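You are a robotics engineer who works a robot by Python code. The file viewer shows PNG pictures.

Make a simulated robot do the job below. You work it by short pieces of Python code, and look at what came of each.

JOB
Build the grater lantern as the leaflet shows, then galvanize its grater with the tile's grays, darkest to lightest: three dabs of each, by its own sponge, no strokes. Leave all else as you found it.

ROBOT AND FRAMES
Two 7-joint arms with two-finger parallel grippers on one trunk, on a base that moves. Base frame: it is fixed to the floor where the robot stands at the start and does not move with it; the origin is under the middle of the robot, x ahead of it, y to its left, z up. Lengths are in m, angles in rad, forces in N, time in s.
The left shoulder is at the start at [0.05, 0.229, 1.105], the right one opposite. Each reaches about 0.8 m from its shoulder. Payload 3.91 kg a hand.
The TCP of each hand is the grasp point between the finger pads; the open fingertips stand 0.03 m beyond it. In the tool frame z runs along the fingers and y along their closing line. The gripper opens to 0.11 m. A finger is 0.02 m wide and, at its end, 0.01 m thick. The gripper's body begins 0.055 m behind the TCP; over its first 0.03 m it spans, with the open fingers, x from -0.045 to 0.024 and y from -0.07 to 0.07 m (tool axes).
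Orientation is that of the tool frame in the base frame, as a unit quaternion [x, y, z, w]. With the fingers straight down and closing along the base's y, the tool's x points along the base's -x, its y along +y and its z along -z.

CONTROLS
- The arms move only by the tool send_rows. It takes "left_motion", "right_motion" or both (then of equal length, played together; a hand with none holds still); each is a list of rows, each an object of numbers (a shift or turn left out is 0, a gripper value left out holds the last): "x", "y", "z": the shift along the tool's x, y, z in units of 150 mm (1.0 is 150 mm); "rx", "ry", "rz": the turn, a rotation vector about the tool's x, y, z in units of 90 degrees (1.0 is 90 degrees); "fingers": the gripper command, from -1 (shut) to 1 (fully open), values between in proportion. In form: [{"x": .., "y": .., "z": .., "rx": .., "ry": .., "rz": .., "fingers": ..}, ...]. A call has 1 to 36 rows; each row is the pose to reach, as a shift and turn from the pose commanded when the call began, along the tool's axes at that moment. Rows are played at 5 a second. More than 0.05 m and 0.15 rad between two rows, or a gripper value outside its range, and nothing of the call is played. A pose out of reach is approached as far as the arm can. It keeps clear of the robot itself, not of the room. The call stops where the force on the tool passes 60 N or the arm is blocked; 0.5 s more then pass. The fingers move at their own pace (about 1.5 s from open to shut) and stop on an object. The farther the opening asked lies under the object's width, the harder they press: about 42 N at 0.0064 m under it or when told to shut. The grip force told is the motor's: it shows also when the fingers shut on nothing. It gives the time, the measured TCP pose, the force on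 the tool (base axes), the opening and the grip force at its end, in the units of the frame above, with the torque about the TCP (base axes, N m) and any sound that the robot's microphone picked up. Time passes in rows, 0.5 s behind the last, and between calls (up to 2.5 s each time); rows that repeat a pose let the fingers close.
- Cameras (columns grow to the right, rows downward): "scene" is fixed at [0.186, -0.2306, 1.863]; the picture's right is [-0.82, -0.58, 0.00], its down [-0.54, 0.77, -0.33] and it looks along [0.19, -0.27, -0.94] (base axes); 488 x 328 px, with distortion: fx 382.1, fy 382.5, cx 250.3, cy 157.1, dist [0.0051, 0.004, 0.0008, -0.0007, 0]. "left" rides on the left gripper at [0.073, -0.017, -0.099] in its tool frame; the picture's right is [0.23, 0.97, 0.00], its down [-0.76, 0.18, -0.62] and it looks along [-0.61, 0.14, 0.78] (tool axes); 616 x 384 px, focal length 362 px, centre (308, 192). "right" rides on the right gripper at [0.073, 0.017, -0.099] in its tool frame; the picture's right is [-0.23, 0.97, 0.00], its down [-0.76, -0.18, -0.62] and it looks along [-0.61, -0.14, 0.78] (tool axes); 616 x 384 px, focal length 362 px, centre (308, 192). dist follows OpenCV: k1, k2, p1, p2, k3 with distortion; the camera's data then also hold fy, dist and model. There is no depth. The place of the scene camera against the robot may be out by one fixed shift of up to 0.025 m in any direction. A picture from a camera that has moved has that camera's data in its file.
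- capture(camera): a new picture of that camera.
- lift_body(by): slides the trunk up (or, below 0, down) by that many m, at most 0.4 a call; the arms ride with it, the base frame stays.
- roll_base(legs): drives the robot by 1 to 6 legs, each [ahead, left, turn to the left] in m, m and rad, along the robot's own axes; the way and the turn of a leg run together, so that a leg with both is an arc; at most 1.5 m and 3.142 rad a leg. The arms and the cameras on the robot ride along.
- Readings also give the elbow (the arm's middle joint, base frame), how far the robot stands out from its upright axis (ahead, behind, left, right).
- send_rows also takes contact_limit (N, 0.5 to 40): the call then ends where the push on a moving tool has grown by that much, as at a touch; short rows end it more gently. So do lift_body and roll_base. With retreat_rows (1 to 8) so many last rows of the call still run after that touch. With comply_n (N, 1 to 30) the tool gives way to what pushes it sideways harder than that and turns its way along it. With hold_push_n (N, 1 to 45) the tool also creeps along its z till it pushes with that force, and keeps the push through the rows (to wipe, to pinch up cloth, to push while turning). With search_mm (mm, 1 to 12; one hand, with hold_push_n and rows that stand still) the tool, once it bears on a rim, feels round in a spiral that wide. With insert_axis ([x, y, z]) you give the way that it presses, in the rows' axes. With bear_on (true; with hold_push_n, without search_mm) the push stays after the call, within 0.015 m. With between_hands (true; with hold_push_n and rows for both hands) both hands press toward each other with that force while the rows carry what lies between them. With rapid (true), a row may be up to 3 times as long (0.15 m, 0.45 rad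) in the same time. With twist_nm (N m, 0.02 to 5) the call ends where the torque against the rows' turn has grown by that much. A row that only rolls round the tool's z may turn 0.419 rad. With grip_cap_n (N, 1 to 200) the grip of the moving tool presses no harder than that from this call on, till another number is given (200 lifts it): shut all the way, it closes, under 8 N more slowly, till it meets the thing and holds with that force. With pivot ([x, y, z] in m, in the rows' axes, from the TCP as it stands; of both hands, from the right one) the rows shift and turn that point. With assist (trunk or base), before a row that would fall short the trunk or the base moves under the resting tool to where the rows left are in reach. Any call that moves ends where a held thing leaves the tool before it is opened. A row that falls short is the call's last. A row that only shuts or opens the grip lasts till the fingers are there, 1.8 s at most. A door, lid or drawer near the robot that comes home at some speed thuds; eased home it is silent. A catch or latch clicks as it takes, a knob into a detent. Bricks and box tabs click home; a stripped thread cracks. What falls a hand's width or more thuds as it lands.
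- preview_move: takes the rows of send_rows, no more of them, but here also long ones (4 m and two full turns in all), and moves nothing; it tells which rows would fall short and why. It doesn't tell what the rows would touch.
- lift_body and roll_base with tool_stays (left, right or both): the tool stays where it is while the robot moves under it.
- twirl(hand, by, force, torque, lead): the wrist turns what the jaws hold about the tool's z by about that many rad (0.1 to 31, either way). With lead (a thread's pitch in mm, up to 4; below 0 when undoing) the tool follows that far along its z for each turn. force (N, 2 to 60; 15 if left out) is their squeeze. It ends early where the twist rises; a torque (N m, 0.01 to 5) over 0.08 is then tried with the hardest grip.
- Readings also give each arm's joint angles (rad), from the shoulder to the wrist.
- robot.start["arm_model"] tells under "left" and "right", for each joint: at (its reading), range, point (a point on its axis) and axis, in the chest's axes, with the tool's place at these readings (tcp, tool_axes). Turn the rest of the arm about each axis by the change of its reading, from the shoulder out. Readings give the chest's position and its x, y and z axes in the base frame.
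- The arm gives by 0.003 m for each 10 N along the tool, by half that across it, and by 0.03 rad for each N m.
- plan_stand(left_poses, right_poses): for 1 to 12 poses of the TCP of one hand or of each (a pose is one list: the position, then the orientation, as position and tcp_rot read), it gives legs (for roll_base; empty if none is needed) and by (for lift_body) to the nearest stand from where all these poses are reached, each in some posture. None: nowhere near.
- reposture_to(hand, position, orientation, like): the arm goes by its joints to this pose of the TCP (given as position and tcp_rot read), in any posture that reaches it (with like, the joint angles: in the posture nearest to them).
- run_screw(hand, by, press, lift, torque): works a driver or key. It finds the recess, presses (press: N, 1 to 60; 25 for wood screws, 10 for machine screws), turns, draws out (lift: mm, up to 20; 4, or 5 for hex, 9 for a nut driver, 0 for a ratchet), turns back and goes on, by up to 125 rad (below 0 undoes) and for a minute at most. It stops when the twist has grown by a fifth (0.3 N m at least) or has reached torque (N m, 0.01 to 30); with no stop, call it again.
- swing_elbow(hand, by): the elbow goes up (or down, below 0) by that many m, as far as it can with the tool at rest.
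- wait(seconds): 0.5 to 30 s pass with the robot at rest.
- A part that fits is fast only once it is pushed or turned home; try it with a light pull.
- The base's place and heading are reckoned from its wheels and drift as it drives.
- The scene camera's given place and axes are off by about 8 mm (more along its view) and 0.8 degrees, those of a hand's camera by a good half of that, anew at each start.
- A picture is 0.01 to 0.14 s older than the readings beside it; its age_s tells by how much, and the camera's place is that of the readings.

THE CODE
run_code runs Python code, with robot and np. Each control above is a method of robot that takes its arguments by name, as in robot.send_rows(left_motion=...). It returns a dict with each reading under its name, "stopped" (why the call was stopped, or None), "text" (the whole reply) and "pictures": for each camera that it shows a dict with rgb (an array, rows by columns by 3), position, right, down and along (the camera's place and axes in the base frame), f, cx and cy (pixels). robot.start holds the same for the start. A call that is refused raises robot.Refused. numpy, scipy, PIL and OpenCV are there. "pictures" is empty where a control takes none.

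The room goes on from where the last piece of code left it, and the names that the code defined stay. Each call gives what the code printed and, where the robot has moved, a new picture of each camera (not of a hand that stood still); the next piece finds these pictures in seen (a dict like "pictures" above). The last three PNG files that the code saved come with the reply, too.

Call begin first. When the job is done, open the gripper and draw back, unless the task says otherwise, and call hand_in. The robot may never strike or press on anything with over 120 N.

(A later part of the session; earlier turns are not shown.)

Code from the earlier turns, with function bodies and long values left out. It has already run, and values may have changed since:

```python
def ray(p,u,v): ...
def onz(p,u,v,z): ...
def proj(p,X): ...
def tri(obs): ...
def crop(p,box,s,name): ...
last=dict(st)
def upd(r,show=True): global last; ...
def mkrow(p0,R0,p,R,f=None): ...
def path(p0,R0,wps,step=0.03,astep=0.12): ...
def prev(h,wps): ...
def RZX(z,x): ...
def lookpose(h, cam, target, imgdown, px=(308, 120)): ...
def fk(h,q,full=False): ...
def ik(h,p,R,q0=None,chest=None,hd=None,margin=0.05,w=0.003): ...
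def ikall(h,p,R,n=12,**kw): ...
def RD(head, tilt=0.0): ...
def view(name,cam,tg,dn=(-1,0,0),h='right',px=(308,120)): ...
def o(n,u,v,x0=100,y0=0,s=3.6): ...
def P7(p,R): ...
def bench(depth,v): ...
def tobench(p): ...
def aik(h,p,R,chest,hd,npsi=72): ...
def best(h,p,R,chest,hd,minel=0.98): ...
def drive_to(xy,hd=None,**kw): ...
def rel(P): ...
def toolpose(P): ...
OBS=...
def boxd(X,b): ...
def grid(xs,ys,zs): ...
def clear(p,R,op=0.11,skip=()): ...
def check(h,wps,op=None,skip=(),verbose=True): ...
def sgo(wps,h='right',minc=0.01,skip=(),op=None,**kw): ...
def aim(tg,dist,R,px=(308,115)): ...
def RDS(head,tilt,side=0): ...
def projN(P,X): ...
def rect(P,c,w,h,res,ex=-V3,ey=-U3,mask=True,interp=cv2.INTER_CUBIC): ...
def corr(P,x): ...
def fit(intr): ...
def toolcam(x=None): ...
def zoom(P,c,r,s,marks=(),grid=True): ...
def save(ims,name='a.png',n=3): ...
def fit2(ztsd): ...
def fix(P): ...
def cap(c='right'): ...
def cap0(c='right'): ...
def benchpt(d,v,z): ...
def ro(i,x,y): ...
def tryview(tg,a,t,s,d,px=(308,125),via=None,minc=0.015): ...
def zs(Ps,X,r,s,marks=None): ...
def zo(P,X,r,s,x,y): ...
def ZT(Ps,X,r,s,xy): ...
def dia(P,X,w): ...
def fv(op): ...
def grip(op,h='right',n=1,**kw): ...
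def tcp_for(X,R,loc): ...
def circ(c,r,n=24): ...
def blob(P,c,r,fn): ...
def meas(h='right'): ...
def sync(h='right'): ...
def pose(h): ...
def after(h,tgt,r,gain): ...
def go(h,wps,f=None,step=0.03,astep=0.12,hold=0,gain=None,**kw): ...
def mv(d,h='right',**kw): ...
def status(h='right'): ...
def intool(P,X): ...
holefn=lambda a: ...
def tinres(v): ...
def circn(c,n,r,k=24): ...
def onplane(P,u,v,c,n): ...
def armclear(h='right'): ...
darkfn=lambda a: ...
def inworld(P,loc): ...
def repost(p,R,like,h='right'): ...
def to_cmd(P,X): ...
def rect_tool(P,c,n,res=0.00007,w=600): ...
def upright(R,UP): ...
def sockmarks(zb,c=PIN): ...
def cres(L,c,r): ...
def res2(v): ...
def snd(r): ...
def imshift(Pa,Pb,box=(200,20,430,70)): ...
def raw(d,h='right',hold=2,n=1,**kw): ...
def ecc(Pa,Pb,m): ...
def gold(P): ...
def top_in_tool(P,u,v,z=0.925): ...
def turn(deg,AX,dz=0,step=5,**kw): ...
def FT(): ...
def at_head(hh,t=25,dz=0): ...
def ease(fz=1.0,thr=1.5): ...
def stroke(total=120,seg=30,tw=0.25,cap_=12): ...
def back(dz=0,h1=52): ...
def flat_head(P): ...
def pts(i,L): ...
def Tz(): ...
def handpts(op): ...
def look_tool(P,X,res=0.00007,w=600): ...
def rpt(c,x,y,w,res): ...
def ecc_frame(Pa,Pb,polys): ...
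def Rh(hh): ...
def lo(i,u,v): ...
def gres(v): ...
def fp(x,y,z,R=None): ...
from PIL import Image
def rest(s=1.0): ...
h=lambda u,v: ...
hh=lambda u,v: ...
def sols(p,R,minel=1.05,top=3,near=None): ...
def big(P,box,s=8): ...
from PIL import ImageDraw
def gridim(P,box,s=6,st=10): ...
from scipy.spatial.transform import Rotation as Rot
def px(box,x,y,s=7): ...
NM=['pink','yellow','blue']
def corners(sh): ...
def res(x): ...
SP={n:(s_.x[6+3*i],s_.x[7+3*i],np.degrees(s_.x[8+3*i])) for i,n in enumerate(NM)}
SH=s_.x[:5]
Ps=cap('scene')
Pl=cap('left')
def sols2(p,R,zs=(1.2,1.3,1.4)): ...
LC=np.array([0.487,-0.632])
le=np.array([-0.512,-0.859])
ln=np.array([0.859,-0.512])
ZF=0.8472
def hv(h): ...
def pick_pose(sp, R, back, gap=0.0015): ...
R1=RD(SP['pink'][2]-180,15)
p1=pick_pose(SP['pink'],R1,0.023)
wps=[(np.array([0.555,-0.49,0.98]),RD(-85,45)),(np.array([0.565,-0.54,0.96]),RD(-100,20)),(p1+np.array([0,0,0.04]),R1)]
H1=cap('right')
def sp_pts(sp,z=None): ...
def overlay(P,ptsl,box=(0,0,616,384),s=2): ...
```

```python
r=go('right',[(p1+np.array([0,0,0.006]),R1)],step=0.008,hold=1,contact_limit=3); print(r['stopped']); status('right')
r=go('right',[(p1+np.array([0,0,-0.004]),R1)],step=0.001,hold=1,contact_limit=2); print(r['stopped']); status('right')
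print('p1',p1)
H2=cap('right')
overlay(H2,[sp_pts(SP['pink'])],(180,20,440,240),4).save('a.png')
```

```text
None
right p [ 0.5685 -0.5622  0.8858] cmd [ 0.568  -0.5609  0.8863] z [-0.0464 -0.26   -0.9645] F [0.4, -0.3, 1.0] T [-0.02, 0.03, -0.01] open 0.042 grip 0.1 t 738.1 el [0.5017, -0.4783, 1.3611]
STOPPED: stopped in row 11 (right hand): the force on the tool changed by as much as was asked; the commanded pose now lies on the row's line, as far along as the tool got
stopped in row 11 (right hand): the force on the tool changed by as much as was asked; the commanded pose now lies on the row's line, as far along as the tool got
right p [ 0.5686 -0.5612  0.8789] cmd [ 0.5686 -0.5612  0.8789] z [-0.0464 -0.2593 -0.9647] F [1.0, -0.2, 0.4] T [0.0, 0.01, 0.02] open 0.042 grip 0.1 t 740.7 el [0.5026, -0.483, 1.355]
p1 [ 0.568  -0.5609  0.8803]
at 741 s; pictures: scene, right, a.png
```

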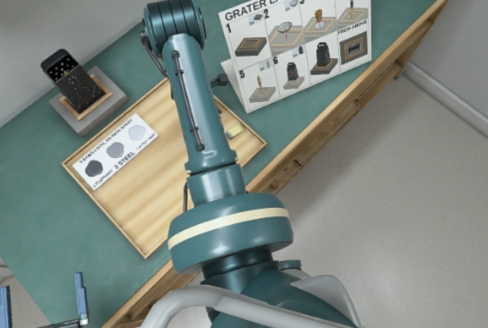

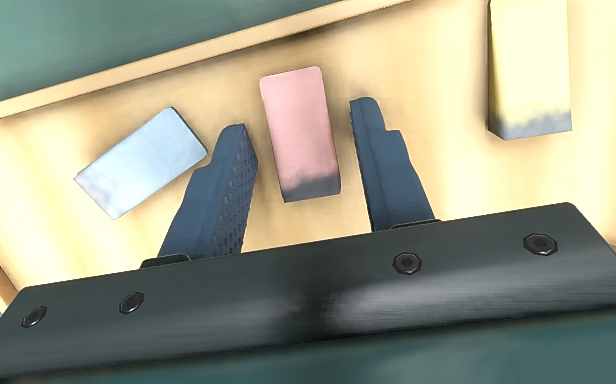

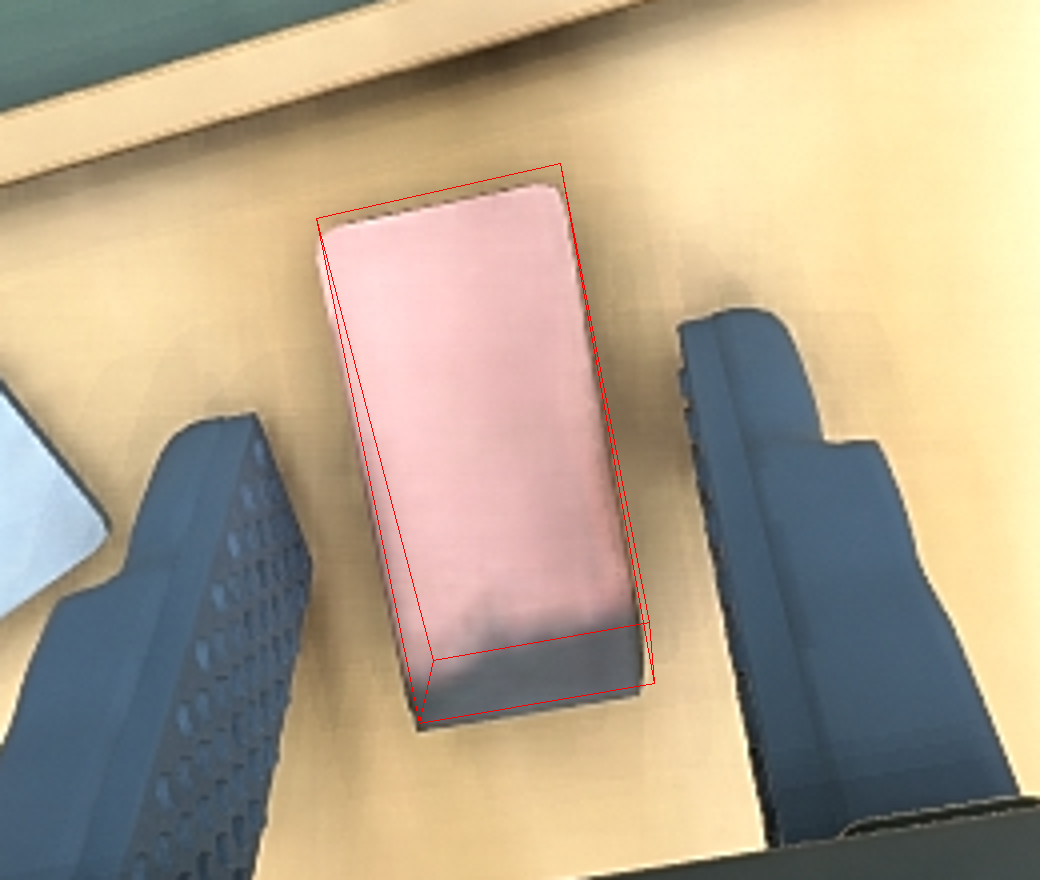

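```python
r=go('right',[(np.array([0.5683,-0.5609,0.8798]),R1)],hold=2)
r=grip(0.0,grip_cap_n=6); r=grip(0.0); status('right')
PK={'pink':pose('right')}
H3=cap('right')
r=mv([0,0,0.03],step=0.006,hold=2); print(r['stopped']); status('right')
H4=cap('right')
ims=[big(H3,(200,40,420,240),3),big(H4,(200,40,420,240),3)]
def side(ims,name):
    W=sum(i.width for i in ims); H=max(i.height for i in ims); o=Image.new('RGB',(W,H)); x=0
    for i in ims: o.paste(i,(x,0)); x+=i.width
    o.save(name)
side(ims,'a.png')
```

```text
open 0.0066 grip 8.5
open 0.0066 grip 9.0
right p [ 0.567  -0.5608  0.8802] cmd [ 0.5683 -0.5609  0.8798] z [-0.0471 -0.246  -0.9681] F [-0.1, -0.8, 0.1] T [0.01, 0.01, 0.0] open 0.0066 grip 9.0 t 744.3 el [0.5038, -0.4844, 1.3556]
None
right p [ 0.5674 -0.5603  0.9099] cmd [ 0.5683 -0.5609  0.9098] z [-0.047  -0.2463 -0.9681] F [-0.1, -1.1, -0.3] T [0.02, -0.04, -0.01] open 0.0002 grip 24.9 t 746.0 el [0.4956, -0.4829, 1.3832]
at 746 s; pictures: scene, right, a.png
```

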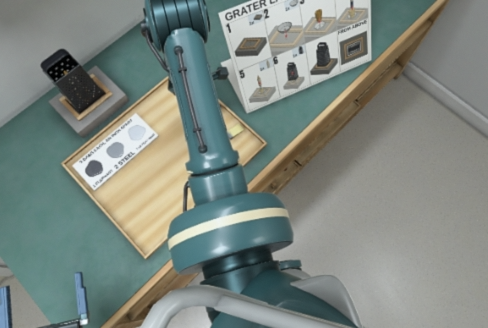

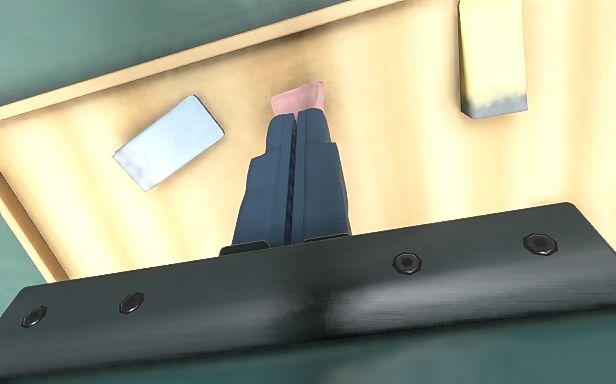

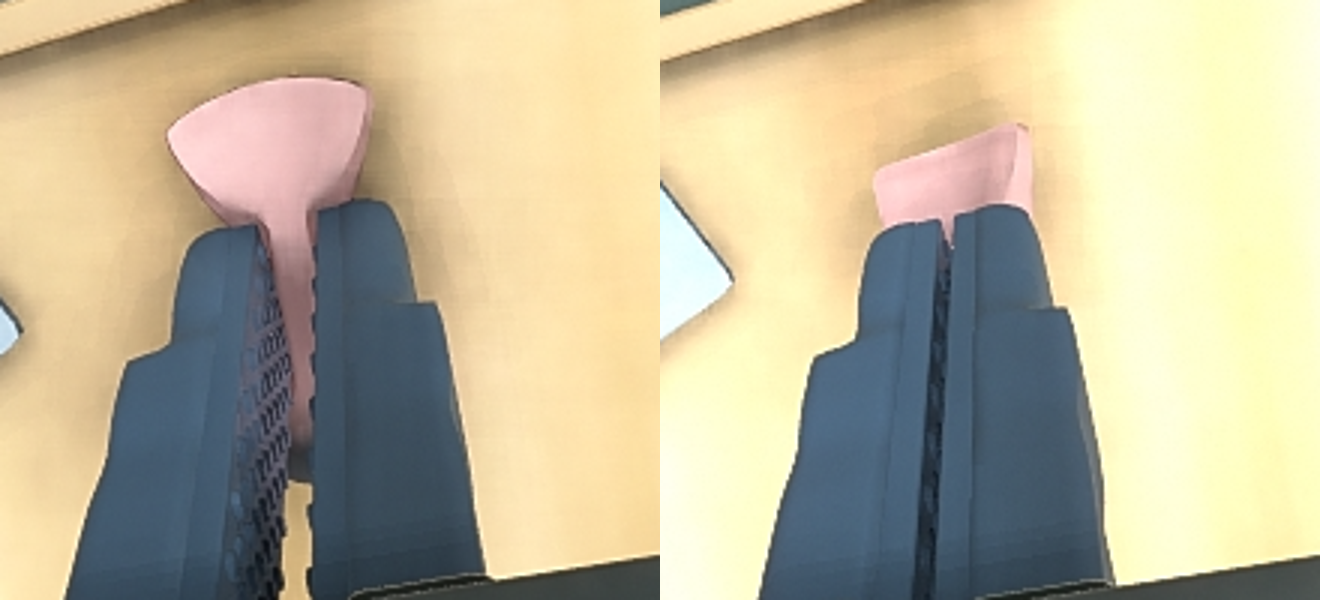

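```python
Pl=cap('left'); Ps=cap('scene'); H5=cap('right')
print(np.ravel(projN(Pl,np.array([[0.565,-0.57,0.87]]))))
side([big(Pl,(450,130,590,260),5),big(H5,(240,60,360,190),5)],'a.png')
print(last['text'][:1200])
```

```text
[508.3435 192.7141]
time: 746.0
left_position: [0.4822, -0.0144, 1.1053]
left_tcp_rot: [0.56, -0.3, 0.745, 0.202]
left_wrist_force: [0.7, -0.2, 0.2]
left_mean force: [-0.21, 0.02, 0.1]
left_torque: [-0.03, -0.01, 0.0]
left_opening: 0.11
left_grasp_force: 0.1
left_joint angles: [0.717, 0.017, -1.068, 1.351, -0.796, 0.621, -1.838]
left_elbow: [0.0474, 0.1403, 1.0439]
right_position: [0.5676, -0.5597, 0.91]
right_tcp_rot: [-0.633, 0.764, -0.08, -0.097]
right_wrist_force: [-0.1, -1.1, -0.3]
right_mean force: [-0.22, -0.17, 0.48]
right_torque: [0.02, -0.04, -0.01]
right_opening: 0.0002
right_grasp_force: 24.9
right_joint angles: [0.026, 1.998, -1.508, 1.782, 1.88, -0.326, -0.799]
right_elbow: [0.4956, -0.4829, 1.3832]
right joints allow a turn about the tool's z of: [4.538, -2.269]
trunk travel left (down, up): [-0.492, 0.011]
robot x, y, heading: [0.0548, -0.1967, 0.905]
stands out: [0.484, 0.295, 0.295, 0.679]
chest position: [0.0566, -0.1985, 1.2712]
chest axes: [[0.6181, 0.7861, 0.0], [-0.7861, 0.6181, 0.0], [0.0, 0.0, 1.0]]
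stops so far: 1, the hardest at 72 N
at 749 s; pictures: a.png
```

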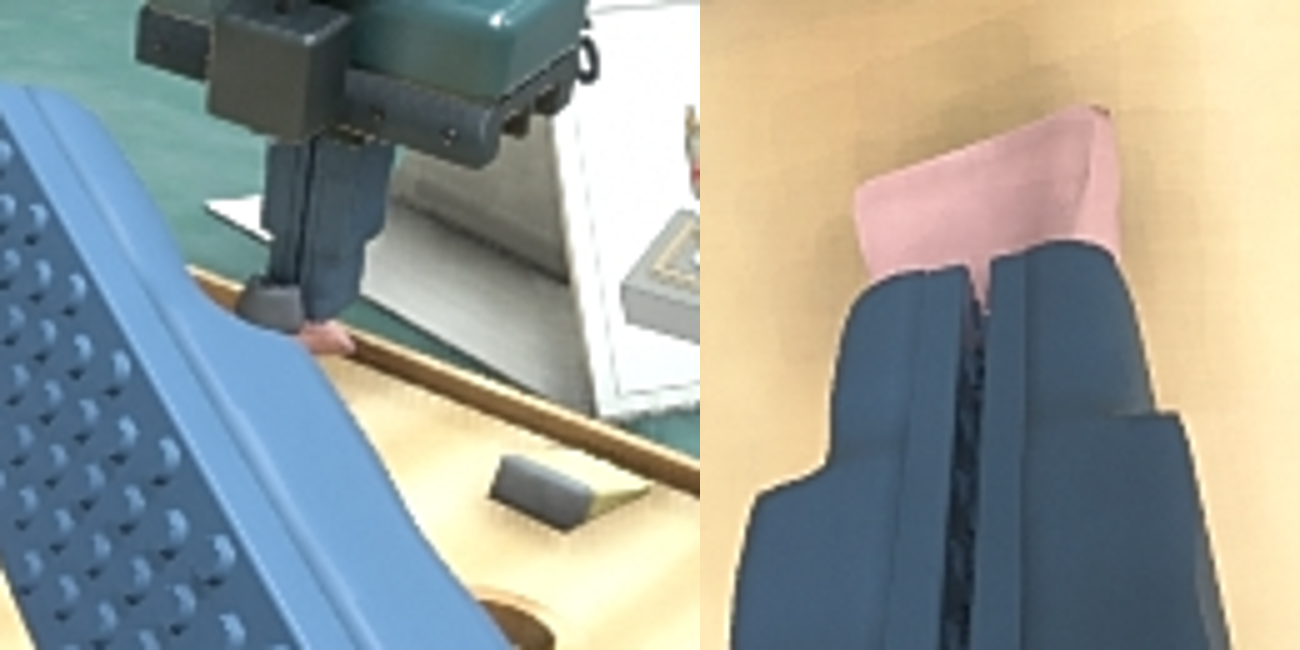

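```python
r=mv([0,0,-0.025],step=0.003,hold=1,contact_limit=3); print(r['stopped']); status('right')
A=cap('right'); Al=cap('left')
ims=[big(A,(230,50,370,200),3)]
for op in (0.008,0.016,0.024,0.034):
    r=grip(op); A=cap('right'); ims.append(big(A,(230,50,370,200),3))
side(ims[:3],'a.png'); side(ims[3:]+[big(cap('left'),(450,130,590,260),3)],'b.png')
```

```text
STOPPED: stopped in row 10 (right hand): the force on the tool changed by as much as was asked; the commanded pose now lies on the row's line, as far along as the tool got
stopped in row 10 (right hand): the force on the tool changed by as much as was asked; the commanded pose now lies on the row's line, as far along as the tool got
right p [ 0.569  -0.5598  0.8872] cmd [ 0.569  -0.5598  0.8872] z [-0.0476 -0.2451 -0.9683] F [0.3, 0.5, 1.9] T [0.0, 0.02, -0.04] open 0.0001 grip 24.4 t 754.2 el [0.5022, -0.483, 1.3592]
open 0.008 grip 0.9
open 0.016 grip 0.2
open 0.0243 grip 0.2
open 0.0341 grip 0.1
at 762 s; pictures: scene, right, a.png, b.png
```

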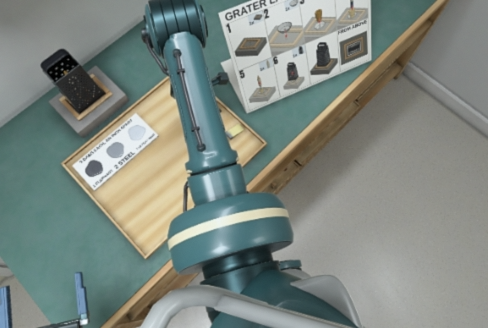

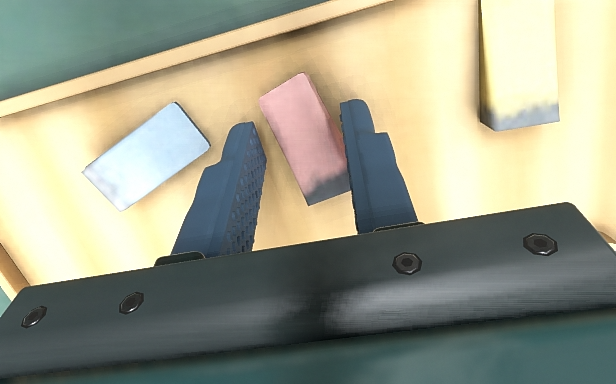

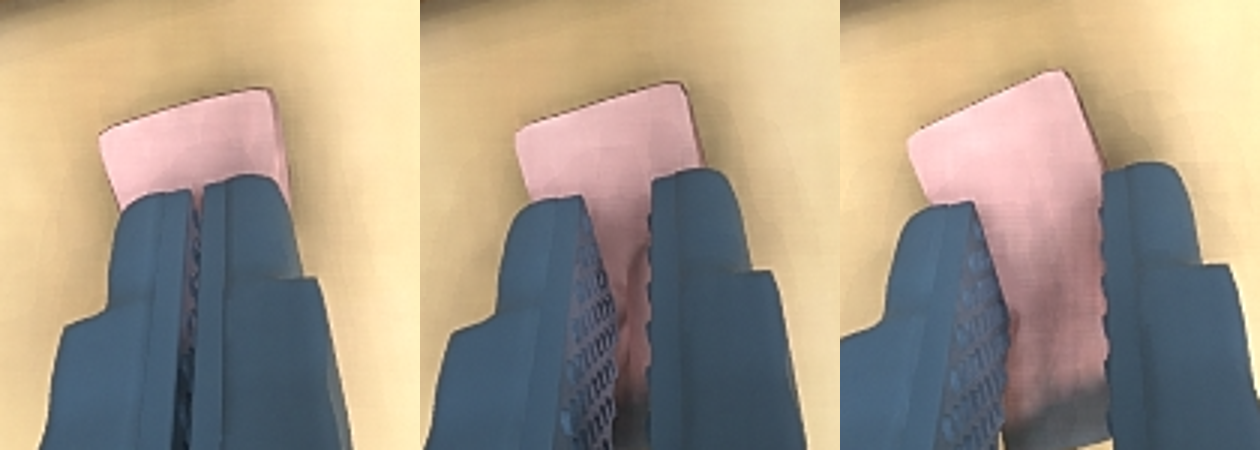

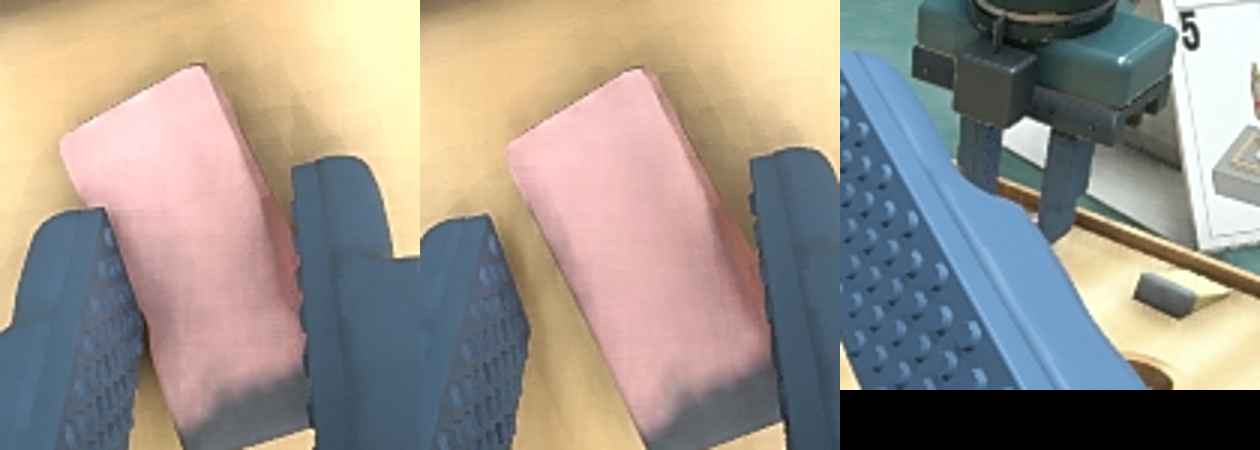

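```python
r=grip(0.048); A=cap('right')
r=mv([0,0,0.02],step=0.005,hold=2); status('right')
B=cap('right')
side([big(A,(230,50,390,220),4),overlay(B,[sp_pts(SP['pink'])],(230,40,390,210),4)],'a.png')
```

```text
open 0.0484 grip 0.0
right p [ 0.567  -0.5604  0.9055] cmd [ 0.569  -0.5598  0.9072] z [-0.0466 -0.2455 -0.9683] F [0.3, 0.0, 0.9] T [0.02, 0.0, -0.02] open 0.0484 grip 0.2 t 764.2 el [0.4978, -0.4814, 1.3763]
at 764 s; pictures: scene, right, a.png
```

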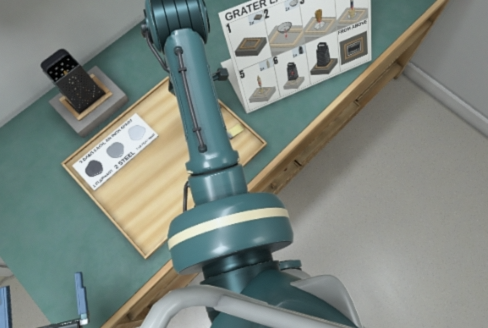

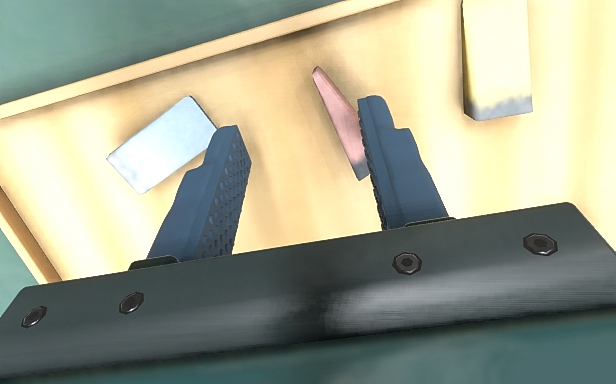

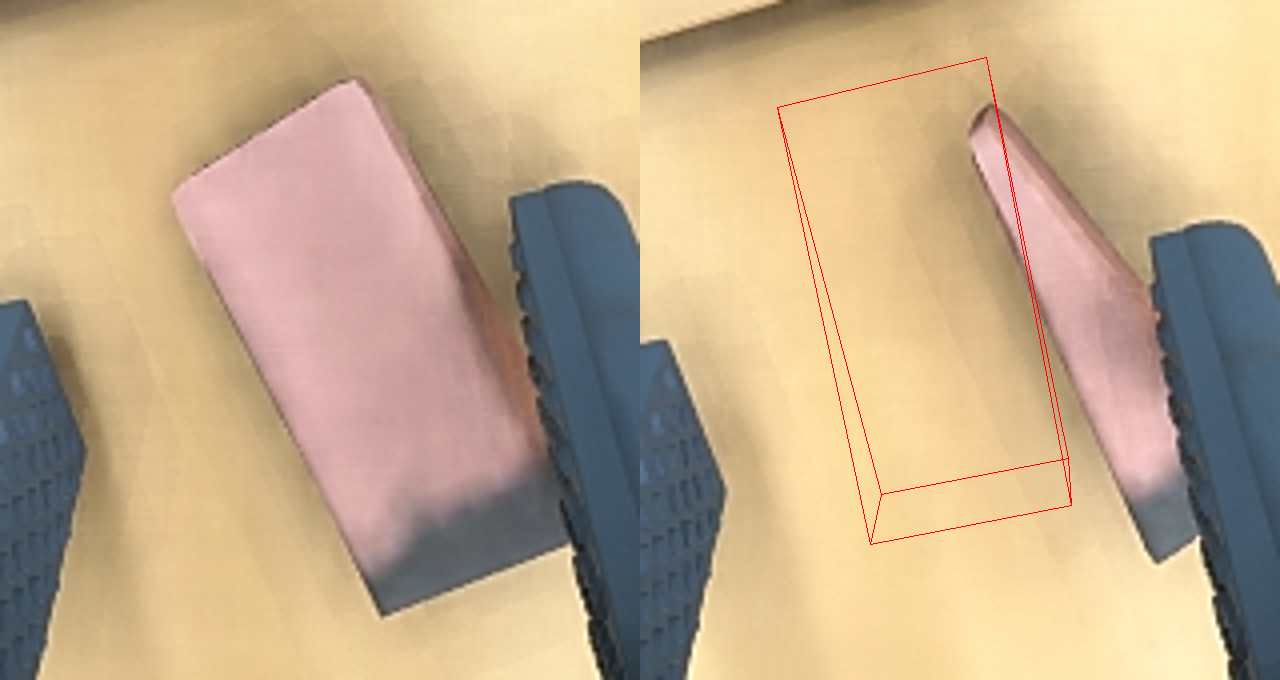

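```python
Pl=cap('left'); B=cap('right')
side([big(Pl,(480,150,570,230),8),big(B,(300,55,400,195),5)],'a.png')
```

```text
at 764 s; pictures: a.png
```

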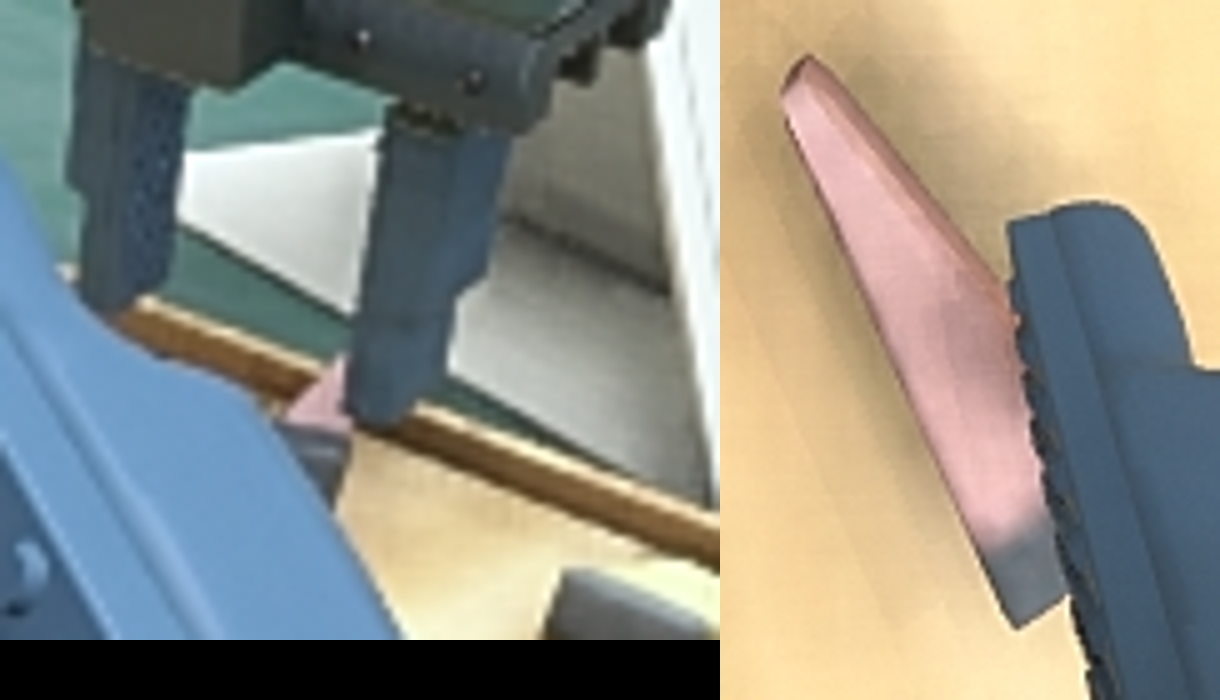

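```python
rest(10)
Pl=cap('left'); B2=cap('right')
side([big(Pl,(480,150,570,230),8),big(B2,(300,55,400,195),5)],'a.png')
```

```text
at 774 s; pictures: scene, a.png
```

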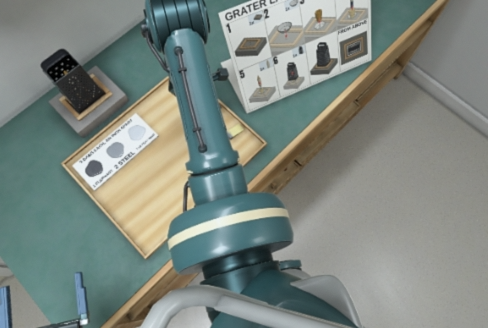

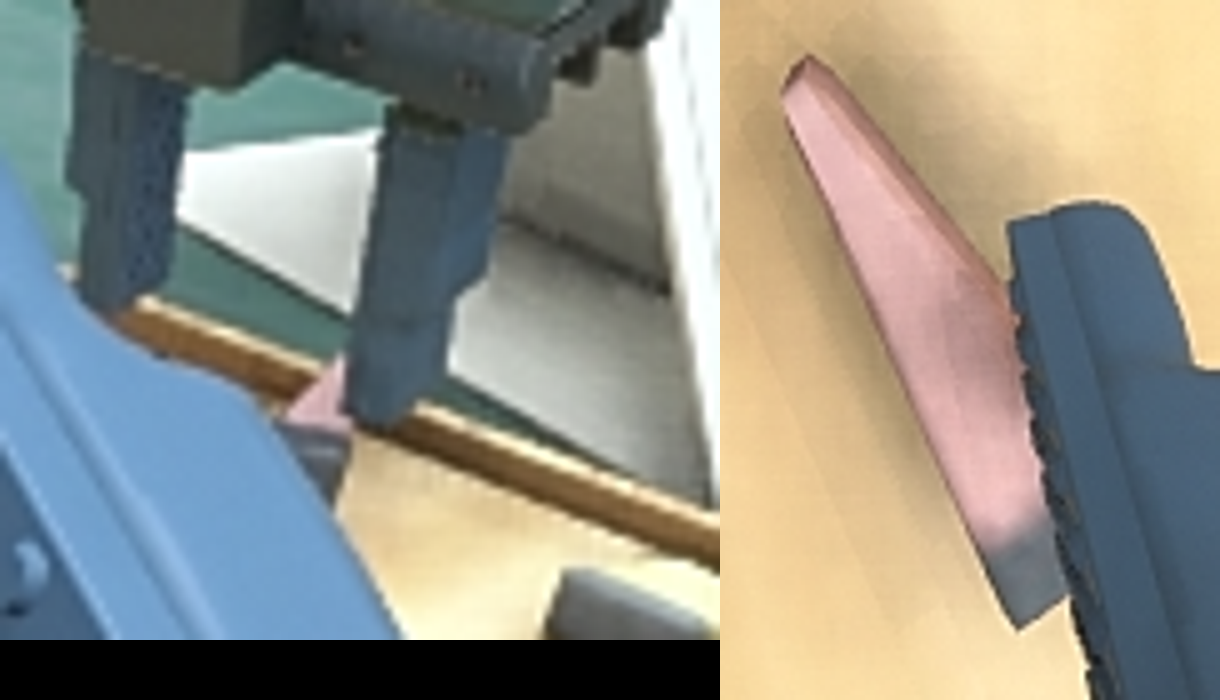

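```python
r=mv([0,0,0.008],step=0.002,hold=3)
Pl=cap('left'); B3=cap('right')
side([big(Pl,(480,150,570,230),8),big(B3,(300,55,400,195),5)],'a.png')
```

```text
at 776 s; pictures: scene, right, a.png
```

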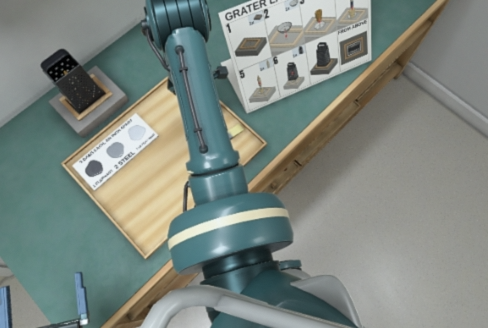

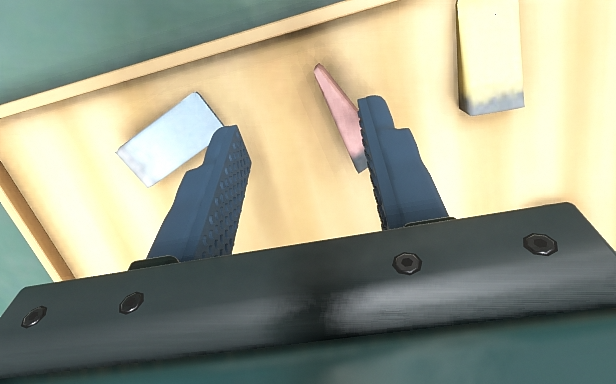

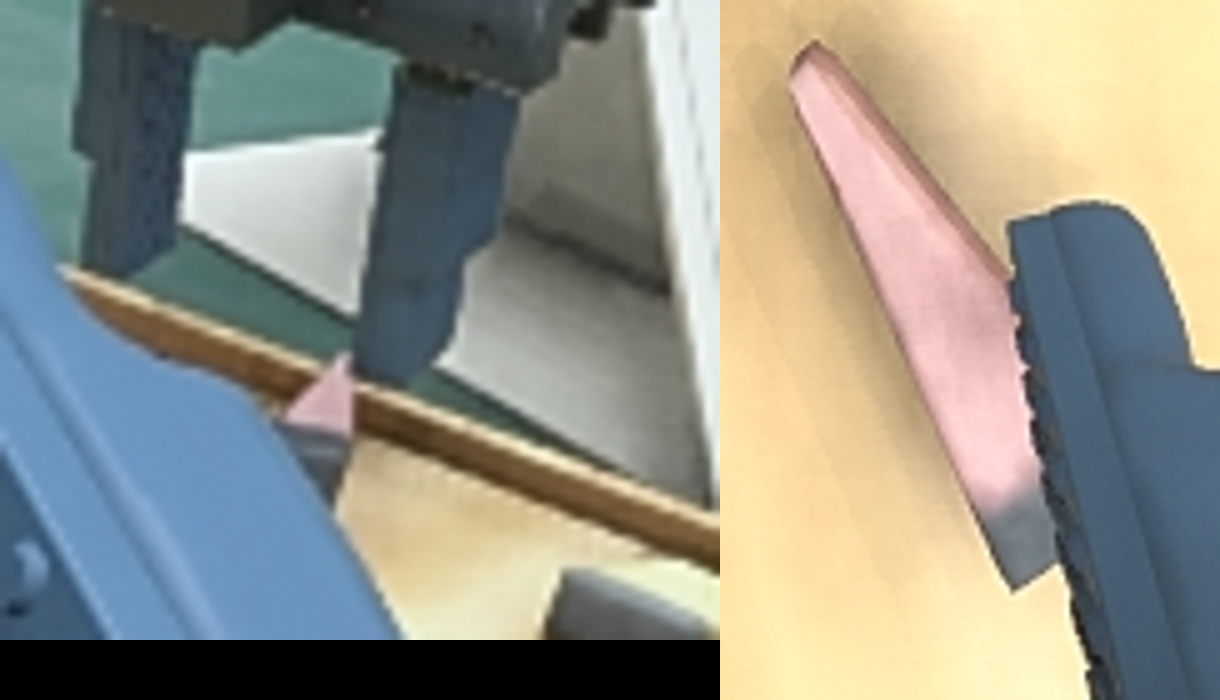

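```python
r=mv([0,0,0.012],step=0.004,hold=1); grip(0.1)
V1=cap('right')
wps=[(np.array([0.545,-0.50,0.935]),RD(-95,52))]
r=sgo(wps,hold=2); status('right'); print(last['right_joint angles'],armclear())
V2=cap('right')
side([gridim(V1,(290,45,410,185),5),gridim(V2,(250,50,370,190),5)],'a.png')
```

```text
open 0.1007 grip 0.1
right p [ 0.5433 -0.5022  0.935 ] cmd [ 0.545 -0.5    0.935] z [-0.0668 -0.7847 -0.6163] F [0.6, 0.3, 0.7] T [0.01, 0.0, 0.0] open 0.1007 grip 0.0 t 779.7 el [0.5316, -0.4506, 1.3362]
[-0.436, 1.868, -0.764, 1.986, 1.234, -1.269, 0.012] (0.143, 'rings')
at 780 s; pictures: scene, right, a.png
```

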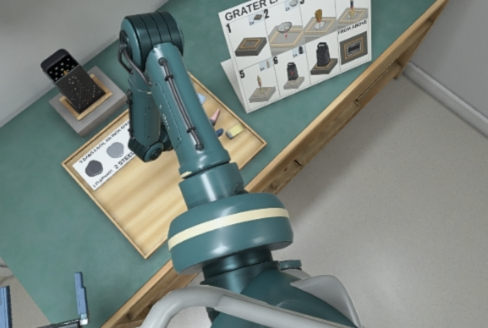

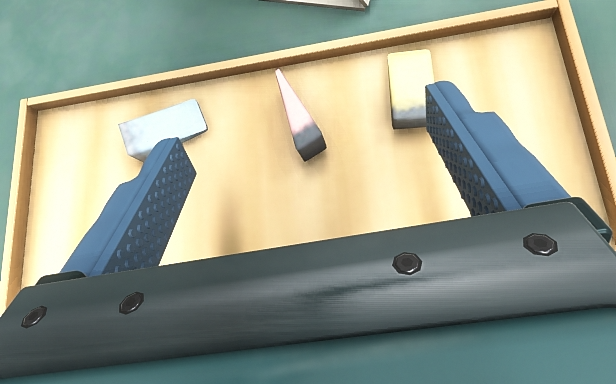

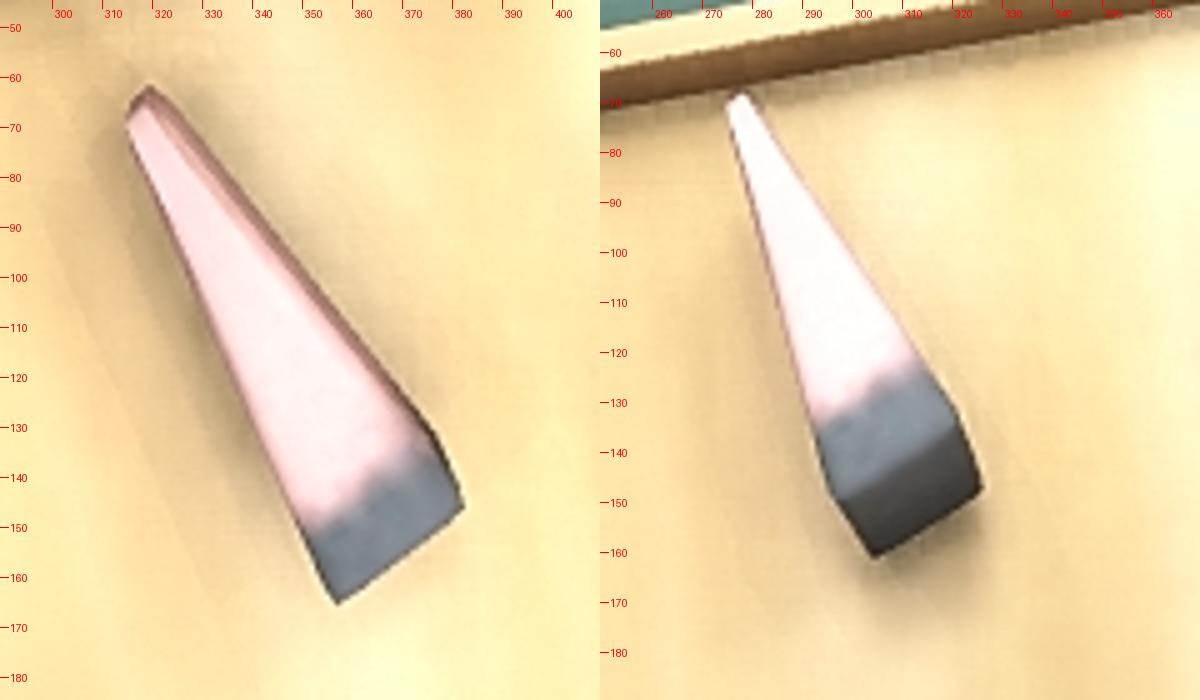

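```python
tip=tri([(V1,315.8,68),(V2,277.3,69)]); tl_=tri([(V1,357,165),(V2,297,149)]); tr_=tri([(V1,382.3,146),(V2,321,132.5)])
print(tip,tl_,tr_)
zt=ZF+0.0245
a_=onz(V1,315.8,67,zt); b_=onz(V1,357,165,zt); c_=onz(V1,382.3,146,zt); k_=onz(V1,375.5,133,zt)
print(a_,b_,c_,k_, np.linalg.norm(b_-c_), np.linalg.norm(a_-b_),np.linalg.norm(a_-c_),np.linalg.norm(k_-c_))
ang=lambda d:np.degrees(np.arctan2(d[1],d[0]))
print('left face',ang(b_-a_),'right face',ang(k_-a_),'end normal',ang(c_-b_)-90, 'axis',ang((b_+c_)/2-a_))
print(onz(V2,305,161,ZF),onz(V2,326,147,ZF))
```

```text
(array([ 0.5513, -0.5867,  0.8746]), [0.0002, 0.0002]) (array([ 0.5505, -0.5369,  0.8735]), [0.0002, 0.0002]) (array([ 0.5359, -0.5419,  0.8744]), [0.0, 0.0])
[ 0.5515 -0.5869  0.8717] [ 0.5504 -0.5363  0.8717] [ 0.5358 -0.5409  0.8717] [ 0.5368 -0.5483  0.8717] 0.01530935597290965 0.050595901072988586 0.048550428388319015 0.007393564437794717
left face 91.26147958753769 right face 110.91420924941235 end normal -252.34702589339025 axis 99.88268877711188
[ 0.551  -0.5384  0.8472] [ 0.5365 -0.5435  0.8472]
at 780 s; pictures: none, as the robot has not moved
```

```python
spP=(0.5431,-0.5386,100.0)
R1=RD(-80,15); p1=pick_pose(spP,R1,0.023,gap=0.003)
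print(clear(p1,R1,0.04,skip=('bench',)))
r=sgo([(p1+np.array([0,0.01,0.05]),R1)],hold=1); grip(0.036)
r=go('right',[(p1+np.array([0,0,0.03]),R1),(p1,R1)],step=0.006,hold=2,contact_limit=2.5); print(r['stopped']); status('right')
ims=[big(cap('right'),(230,50,370,220),3)]
for op in (0.014,0.0085):
    r=grip(op,grip_cap_n=12); ims.append(big(cap('right'),(230,50,370,220),3))
side(ims,'a.png')
```

```text
(0.03827896513752344, 'leaf3')
open 0.0375 grip 0.1
None
right p [ 0.5457 -0.5544  0.8801] cmd [ 0.5457 -0.5536  0.8818] z [ 0.0442 -0.256  -0.9657] F [-0.2, 0.1, -0.7] T [-0.04, -0.01, 0.02] open 0.0351 grip 0.0 t 789.1 el [0.5099, -0.4709, 1.3612]
open 0.0139 grip 0.0
open 0.0071 grip 3.6
at 791 s; pictures: scene, right, a.png
```

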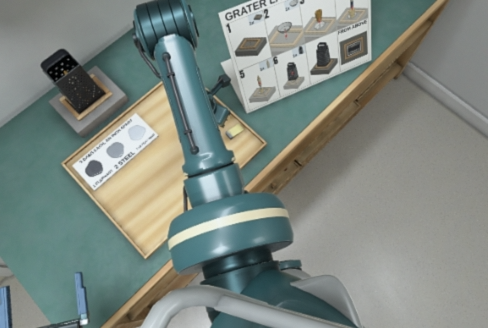

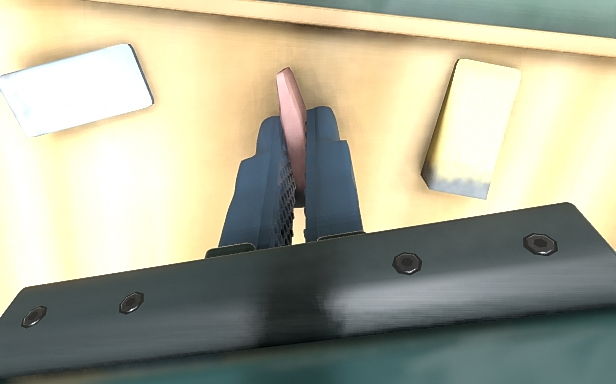

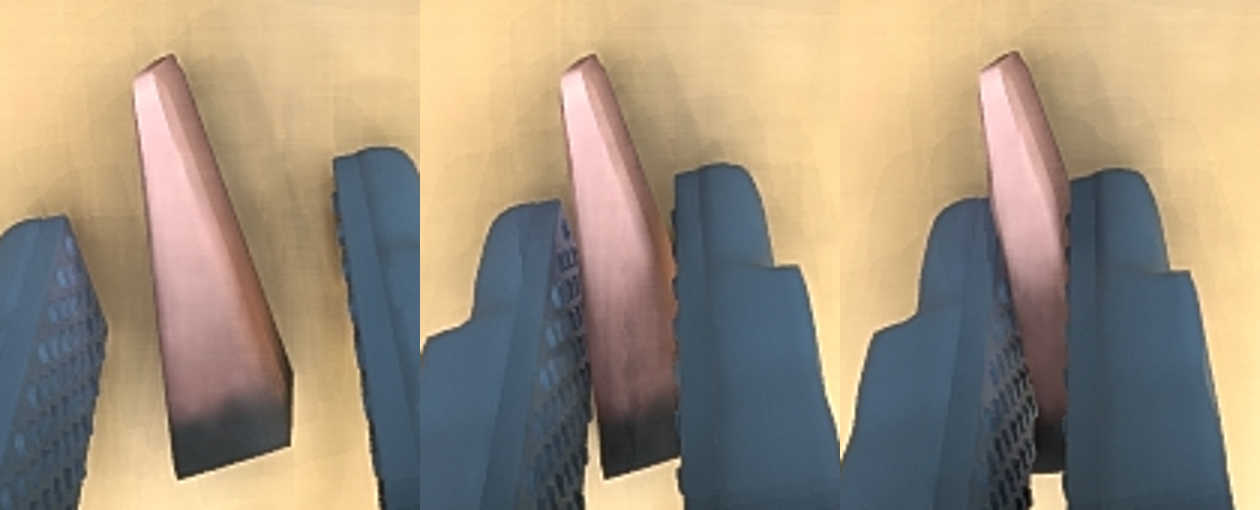

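```python
PK['pink_side']=pose('right')
r=mv([0,0,0.025],step=0.006,hold=2); status('right')
big(cap('right'),(230,50,370,220),4).save('a.png')
spI=(0.62,-0.40,0.0)
RI=RD(spI[2]-180,15); pI=pick_pose(spI,RI,0.023,gap=0.003)
wps=[(np.array([0.56,-0.50,0.92]),RD(-100,15)),(np.array([0.585,-0.44,0.92]),RD(-140,15)),(pI+np.array([0,0,0.03]),RI)]
print(check('right',wps+[(pI,RI)],op=0.01,skip=('bench',)))
sols2(pI,RI)
R3=RD(spI[2],50); p3=pick_pose(spI,R3,0.02,gap=0.003); sols2(p3,R3); print(clear(p3,R3,0.04,skip=('bench',)))
```

```text
right p [ 0.5436 -0.5547  0.9063] cmd [ 0.5457 -0.5536  0.9068] z [ 0.0451 -0.2563 -0.9655] F [0.1, -0.4, -0.9] T [0.02, 0.02, 0.0] open 0.0087 grip 2.8 t 793.0 el [0.5063, -0.462, 1.3838]
clear 0.031 tile | every row is in reach 
(True, (0.031212476391995304, 'tile'))
   br 1  | el[ 0.44 -0.55  1.2 ] q[-1.64  1.32 -2.51] M0.07 | el[ 0.5  -0.51  1.3 ] q[-1.18  0.87 -2.59] M0.41 | el[ 0.56 -0.37  1.35] q[-0.06  0.52  2.96] M0.04
   br -1  | el[ 0.44 -0.55  1.2 ] q[ 1.5  -1.32  0.63] M0.07 | el[ 0.5  -0.51  1.3 ] q[ 1.96 -0.87  0.55] M0.82 | el[ 0.55 -0.4   1.35] q[ 2.76 -0.55  0.06] M0.11
   br 1  | el[ 0.49 -0.52  1.27] q[2.66 1.18 2.64] M0.02 | el[ 0.53 -0.47  1.28] q[2.71 1.28 2.86] M0.14 | el[ 0.53 -0.47  1.28] q[2.71 1.28 2.86] M0.14
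   br -1  | el[ 0.49 -0.52  1.27] q[-0.48 -1.18 -0.5 ] M0.02 | el[ 0.53 -0.47  1.28] q[-0.43 -1.28 -0.28] M0.30 | el[ 0.53 -0.47  1.28] q[-0.43 -1.28 -0.28] M0.30
(0.017109825887675872, 'rings')
at 793 s; pictures: scene, right, a.png
```

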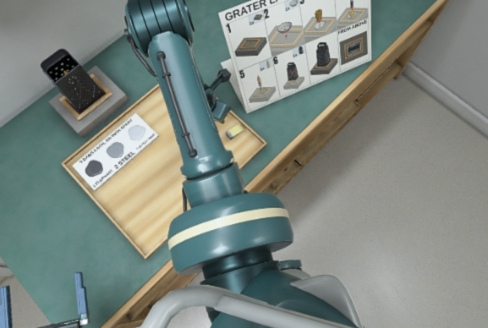

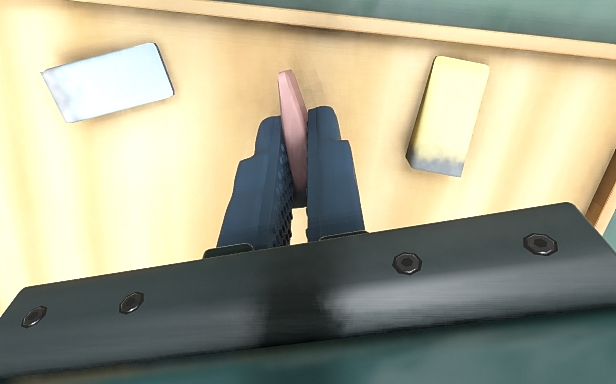

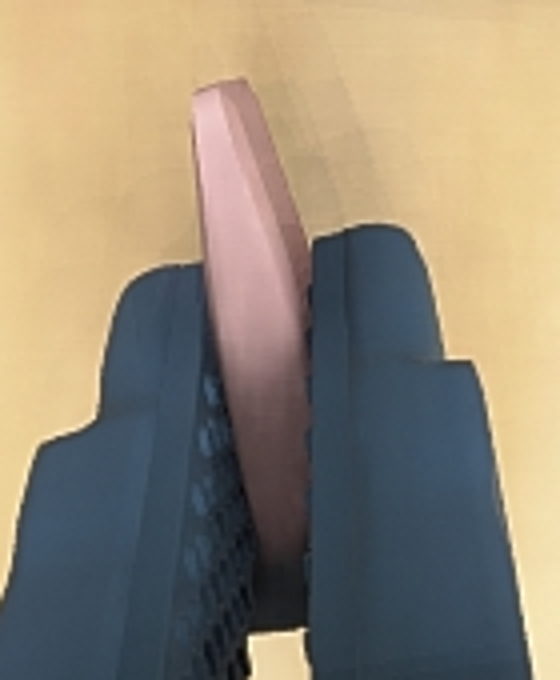

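```python
spI=(0.625,-0.40,0.0)
RI=RD(spI[2]-180,15); pI=pick_pose(spI,RI,0.023,gap=0.003)
wps=[(np.array([0.56,-0.50,0.915]),RD(-100,15)),(np.array([0.585,-0.44,0.915]),RD(-140,15)),(pI+np.array([0,0,0.025]),RI)]
r=sgo(wps,op=0.01,skip=('bench',),hold=2,astep=0.08); status('right'); print(last['right_joint angles'],armclear())
A=cap('right')
r=go('right',[(pI+np.array([0,0,-0.001]),RI)],step=0.003,hold=2,contact_limit=2); print(r['stopped']); status('right')
B=cap('right')
side([big(A,(230,50,370,220),3),big(B,(230,50,370,220),3)],'a.png')
```

```text
right p [ 0.608  -0.4007  0.9054] cmd [ 0.6092 -0.4002  0.9064] z [-0.2559 -0.0035 -0.9667] F [0.4, -0.7, 0.1] T [0.01, 0.03, -0.01] open 0.0088 grip 2.1 t 798.1 el [0.5633, -0.3116, 1.3602]
[-1.023, 2.307, -0.726, 1.662, 0.442, 0.59, 2.583] (0.123, 'grater')
None
right p [ 0.6082 -0.4001  0.88  ] cmd [ 0.6098 -0.4     0.8808] z [-0.2539 -0.0038 -0.9672] F [0.5, 0.1, 1.7] T [-0.01, 0.01, 0.05] open 0.0088 grip 2.0 t 800.5 el [0.5712, -0.3153, 1.3374]
at 801 s; pictures: scene, right, a.png
```

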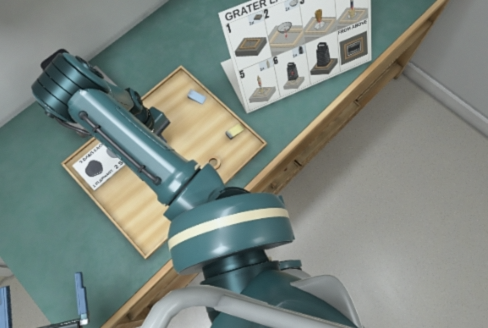

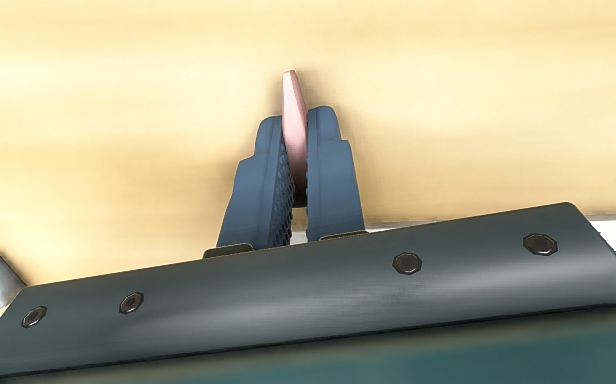

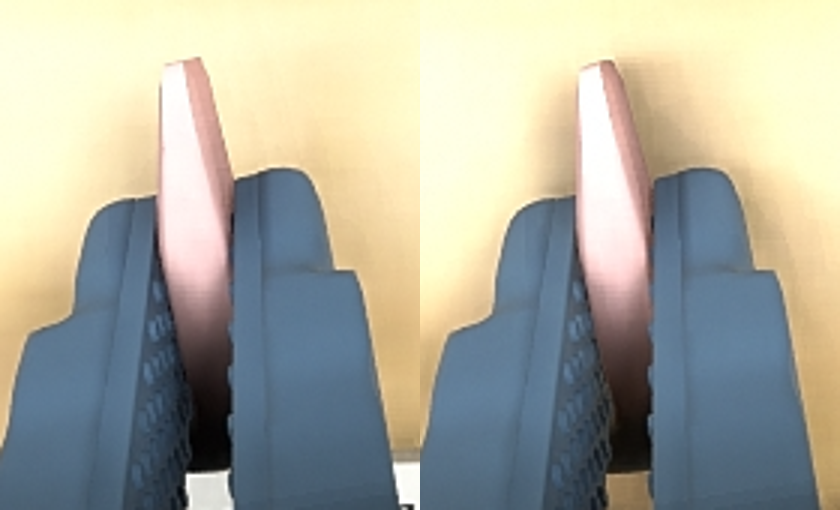

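```python
grip(0.014); grip(0.022); grip(0.04)
r=mv([0,0,0.045],step=0.01,hold=2); status('right')
W1=cap('right'); gridim(W1,(230,50,370,200),5).save('a.png')
R3=RD(0,50)
ch=np.array(last['chest position']); hd=last['robot x, y, heading'][2]
ph=np.array([0.575,-0.40,0.95])
sols2(ph,R3,zs=(1.25,1.3,1.35))
print(last['right_joint angles'])
wps=[(np.array([0.60,-0.42,0.95]),RD(-140,18)),(np.array([0.59,-0.43,0.955]),RD(-90,25)),(np.array([0.58,-0.42,0.955]),RD(-45,38)),(ph,R3)]
print(check('right',wps))
```

```text
open 0.0137 grip 0.0
open 0.0217 grip 0.1
open 0.0396 grip 0.0
right p [ 0.6084 -0.4005  0.9247] cmd [ 0.6098 -0.4     0.9258] z [-0.2579  0.0005 -0.9662] F [0.0, -0.5, 0.2] T [0.0, -0.01, -0.03] open 0.0396 grip 0.2 t 804.0 el [0.5556, -0.3068, 1.3752]
   br 1  | el[ 0.32 -0.61  1.26] q[2.85 0.88 1.87] M0.02 | el[ 0.37 -0.59  1.3 ] q[2.77 0.96 2.16] M0.10 | el[ 0.5  -0.5   1.35] q[2.7  1.2  2.75] M0.16
   br -1  | el[ 0.3  -0.61  1.24] q[-0.26 -0.86 -1.37] M0.07 | el[ 0.37 -0.59  1.3 ] q[-0.38 -0.96 -0.98] M0.16 | el[ 0.5  -0.5   1.35] q[-0.44 -1.2  -0.39] M0.17
[-0.96, 2.34, -0.787, 1.695, 0.443, 0.62, 2.573]
clear 0.049 bench | right hand would fall short: row 20, 21 (row 20: joint 5 at its end (1 is at the shoulder); short by 0.004 m and 0.175 rad; another posture of the arm reaches the last pose; with assist the robot looks for a place from which the rows are in reach) (part)
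(False, (0.04882669222731534, 'bench'))
at 804 s; pictures: scene, right, a.png
```

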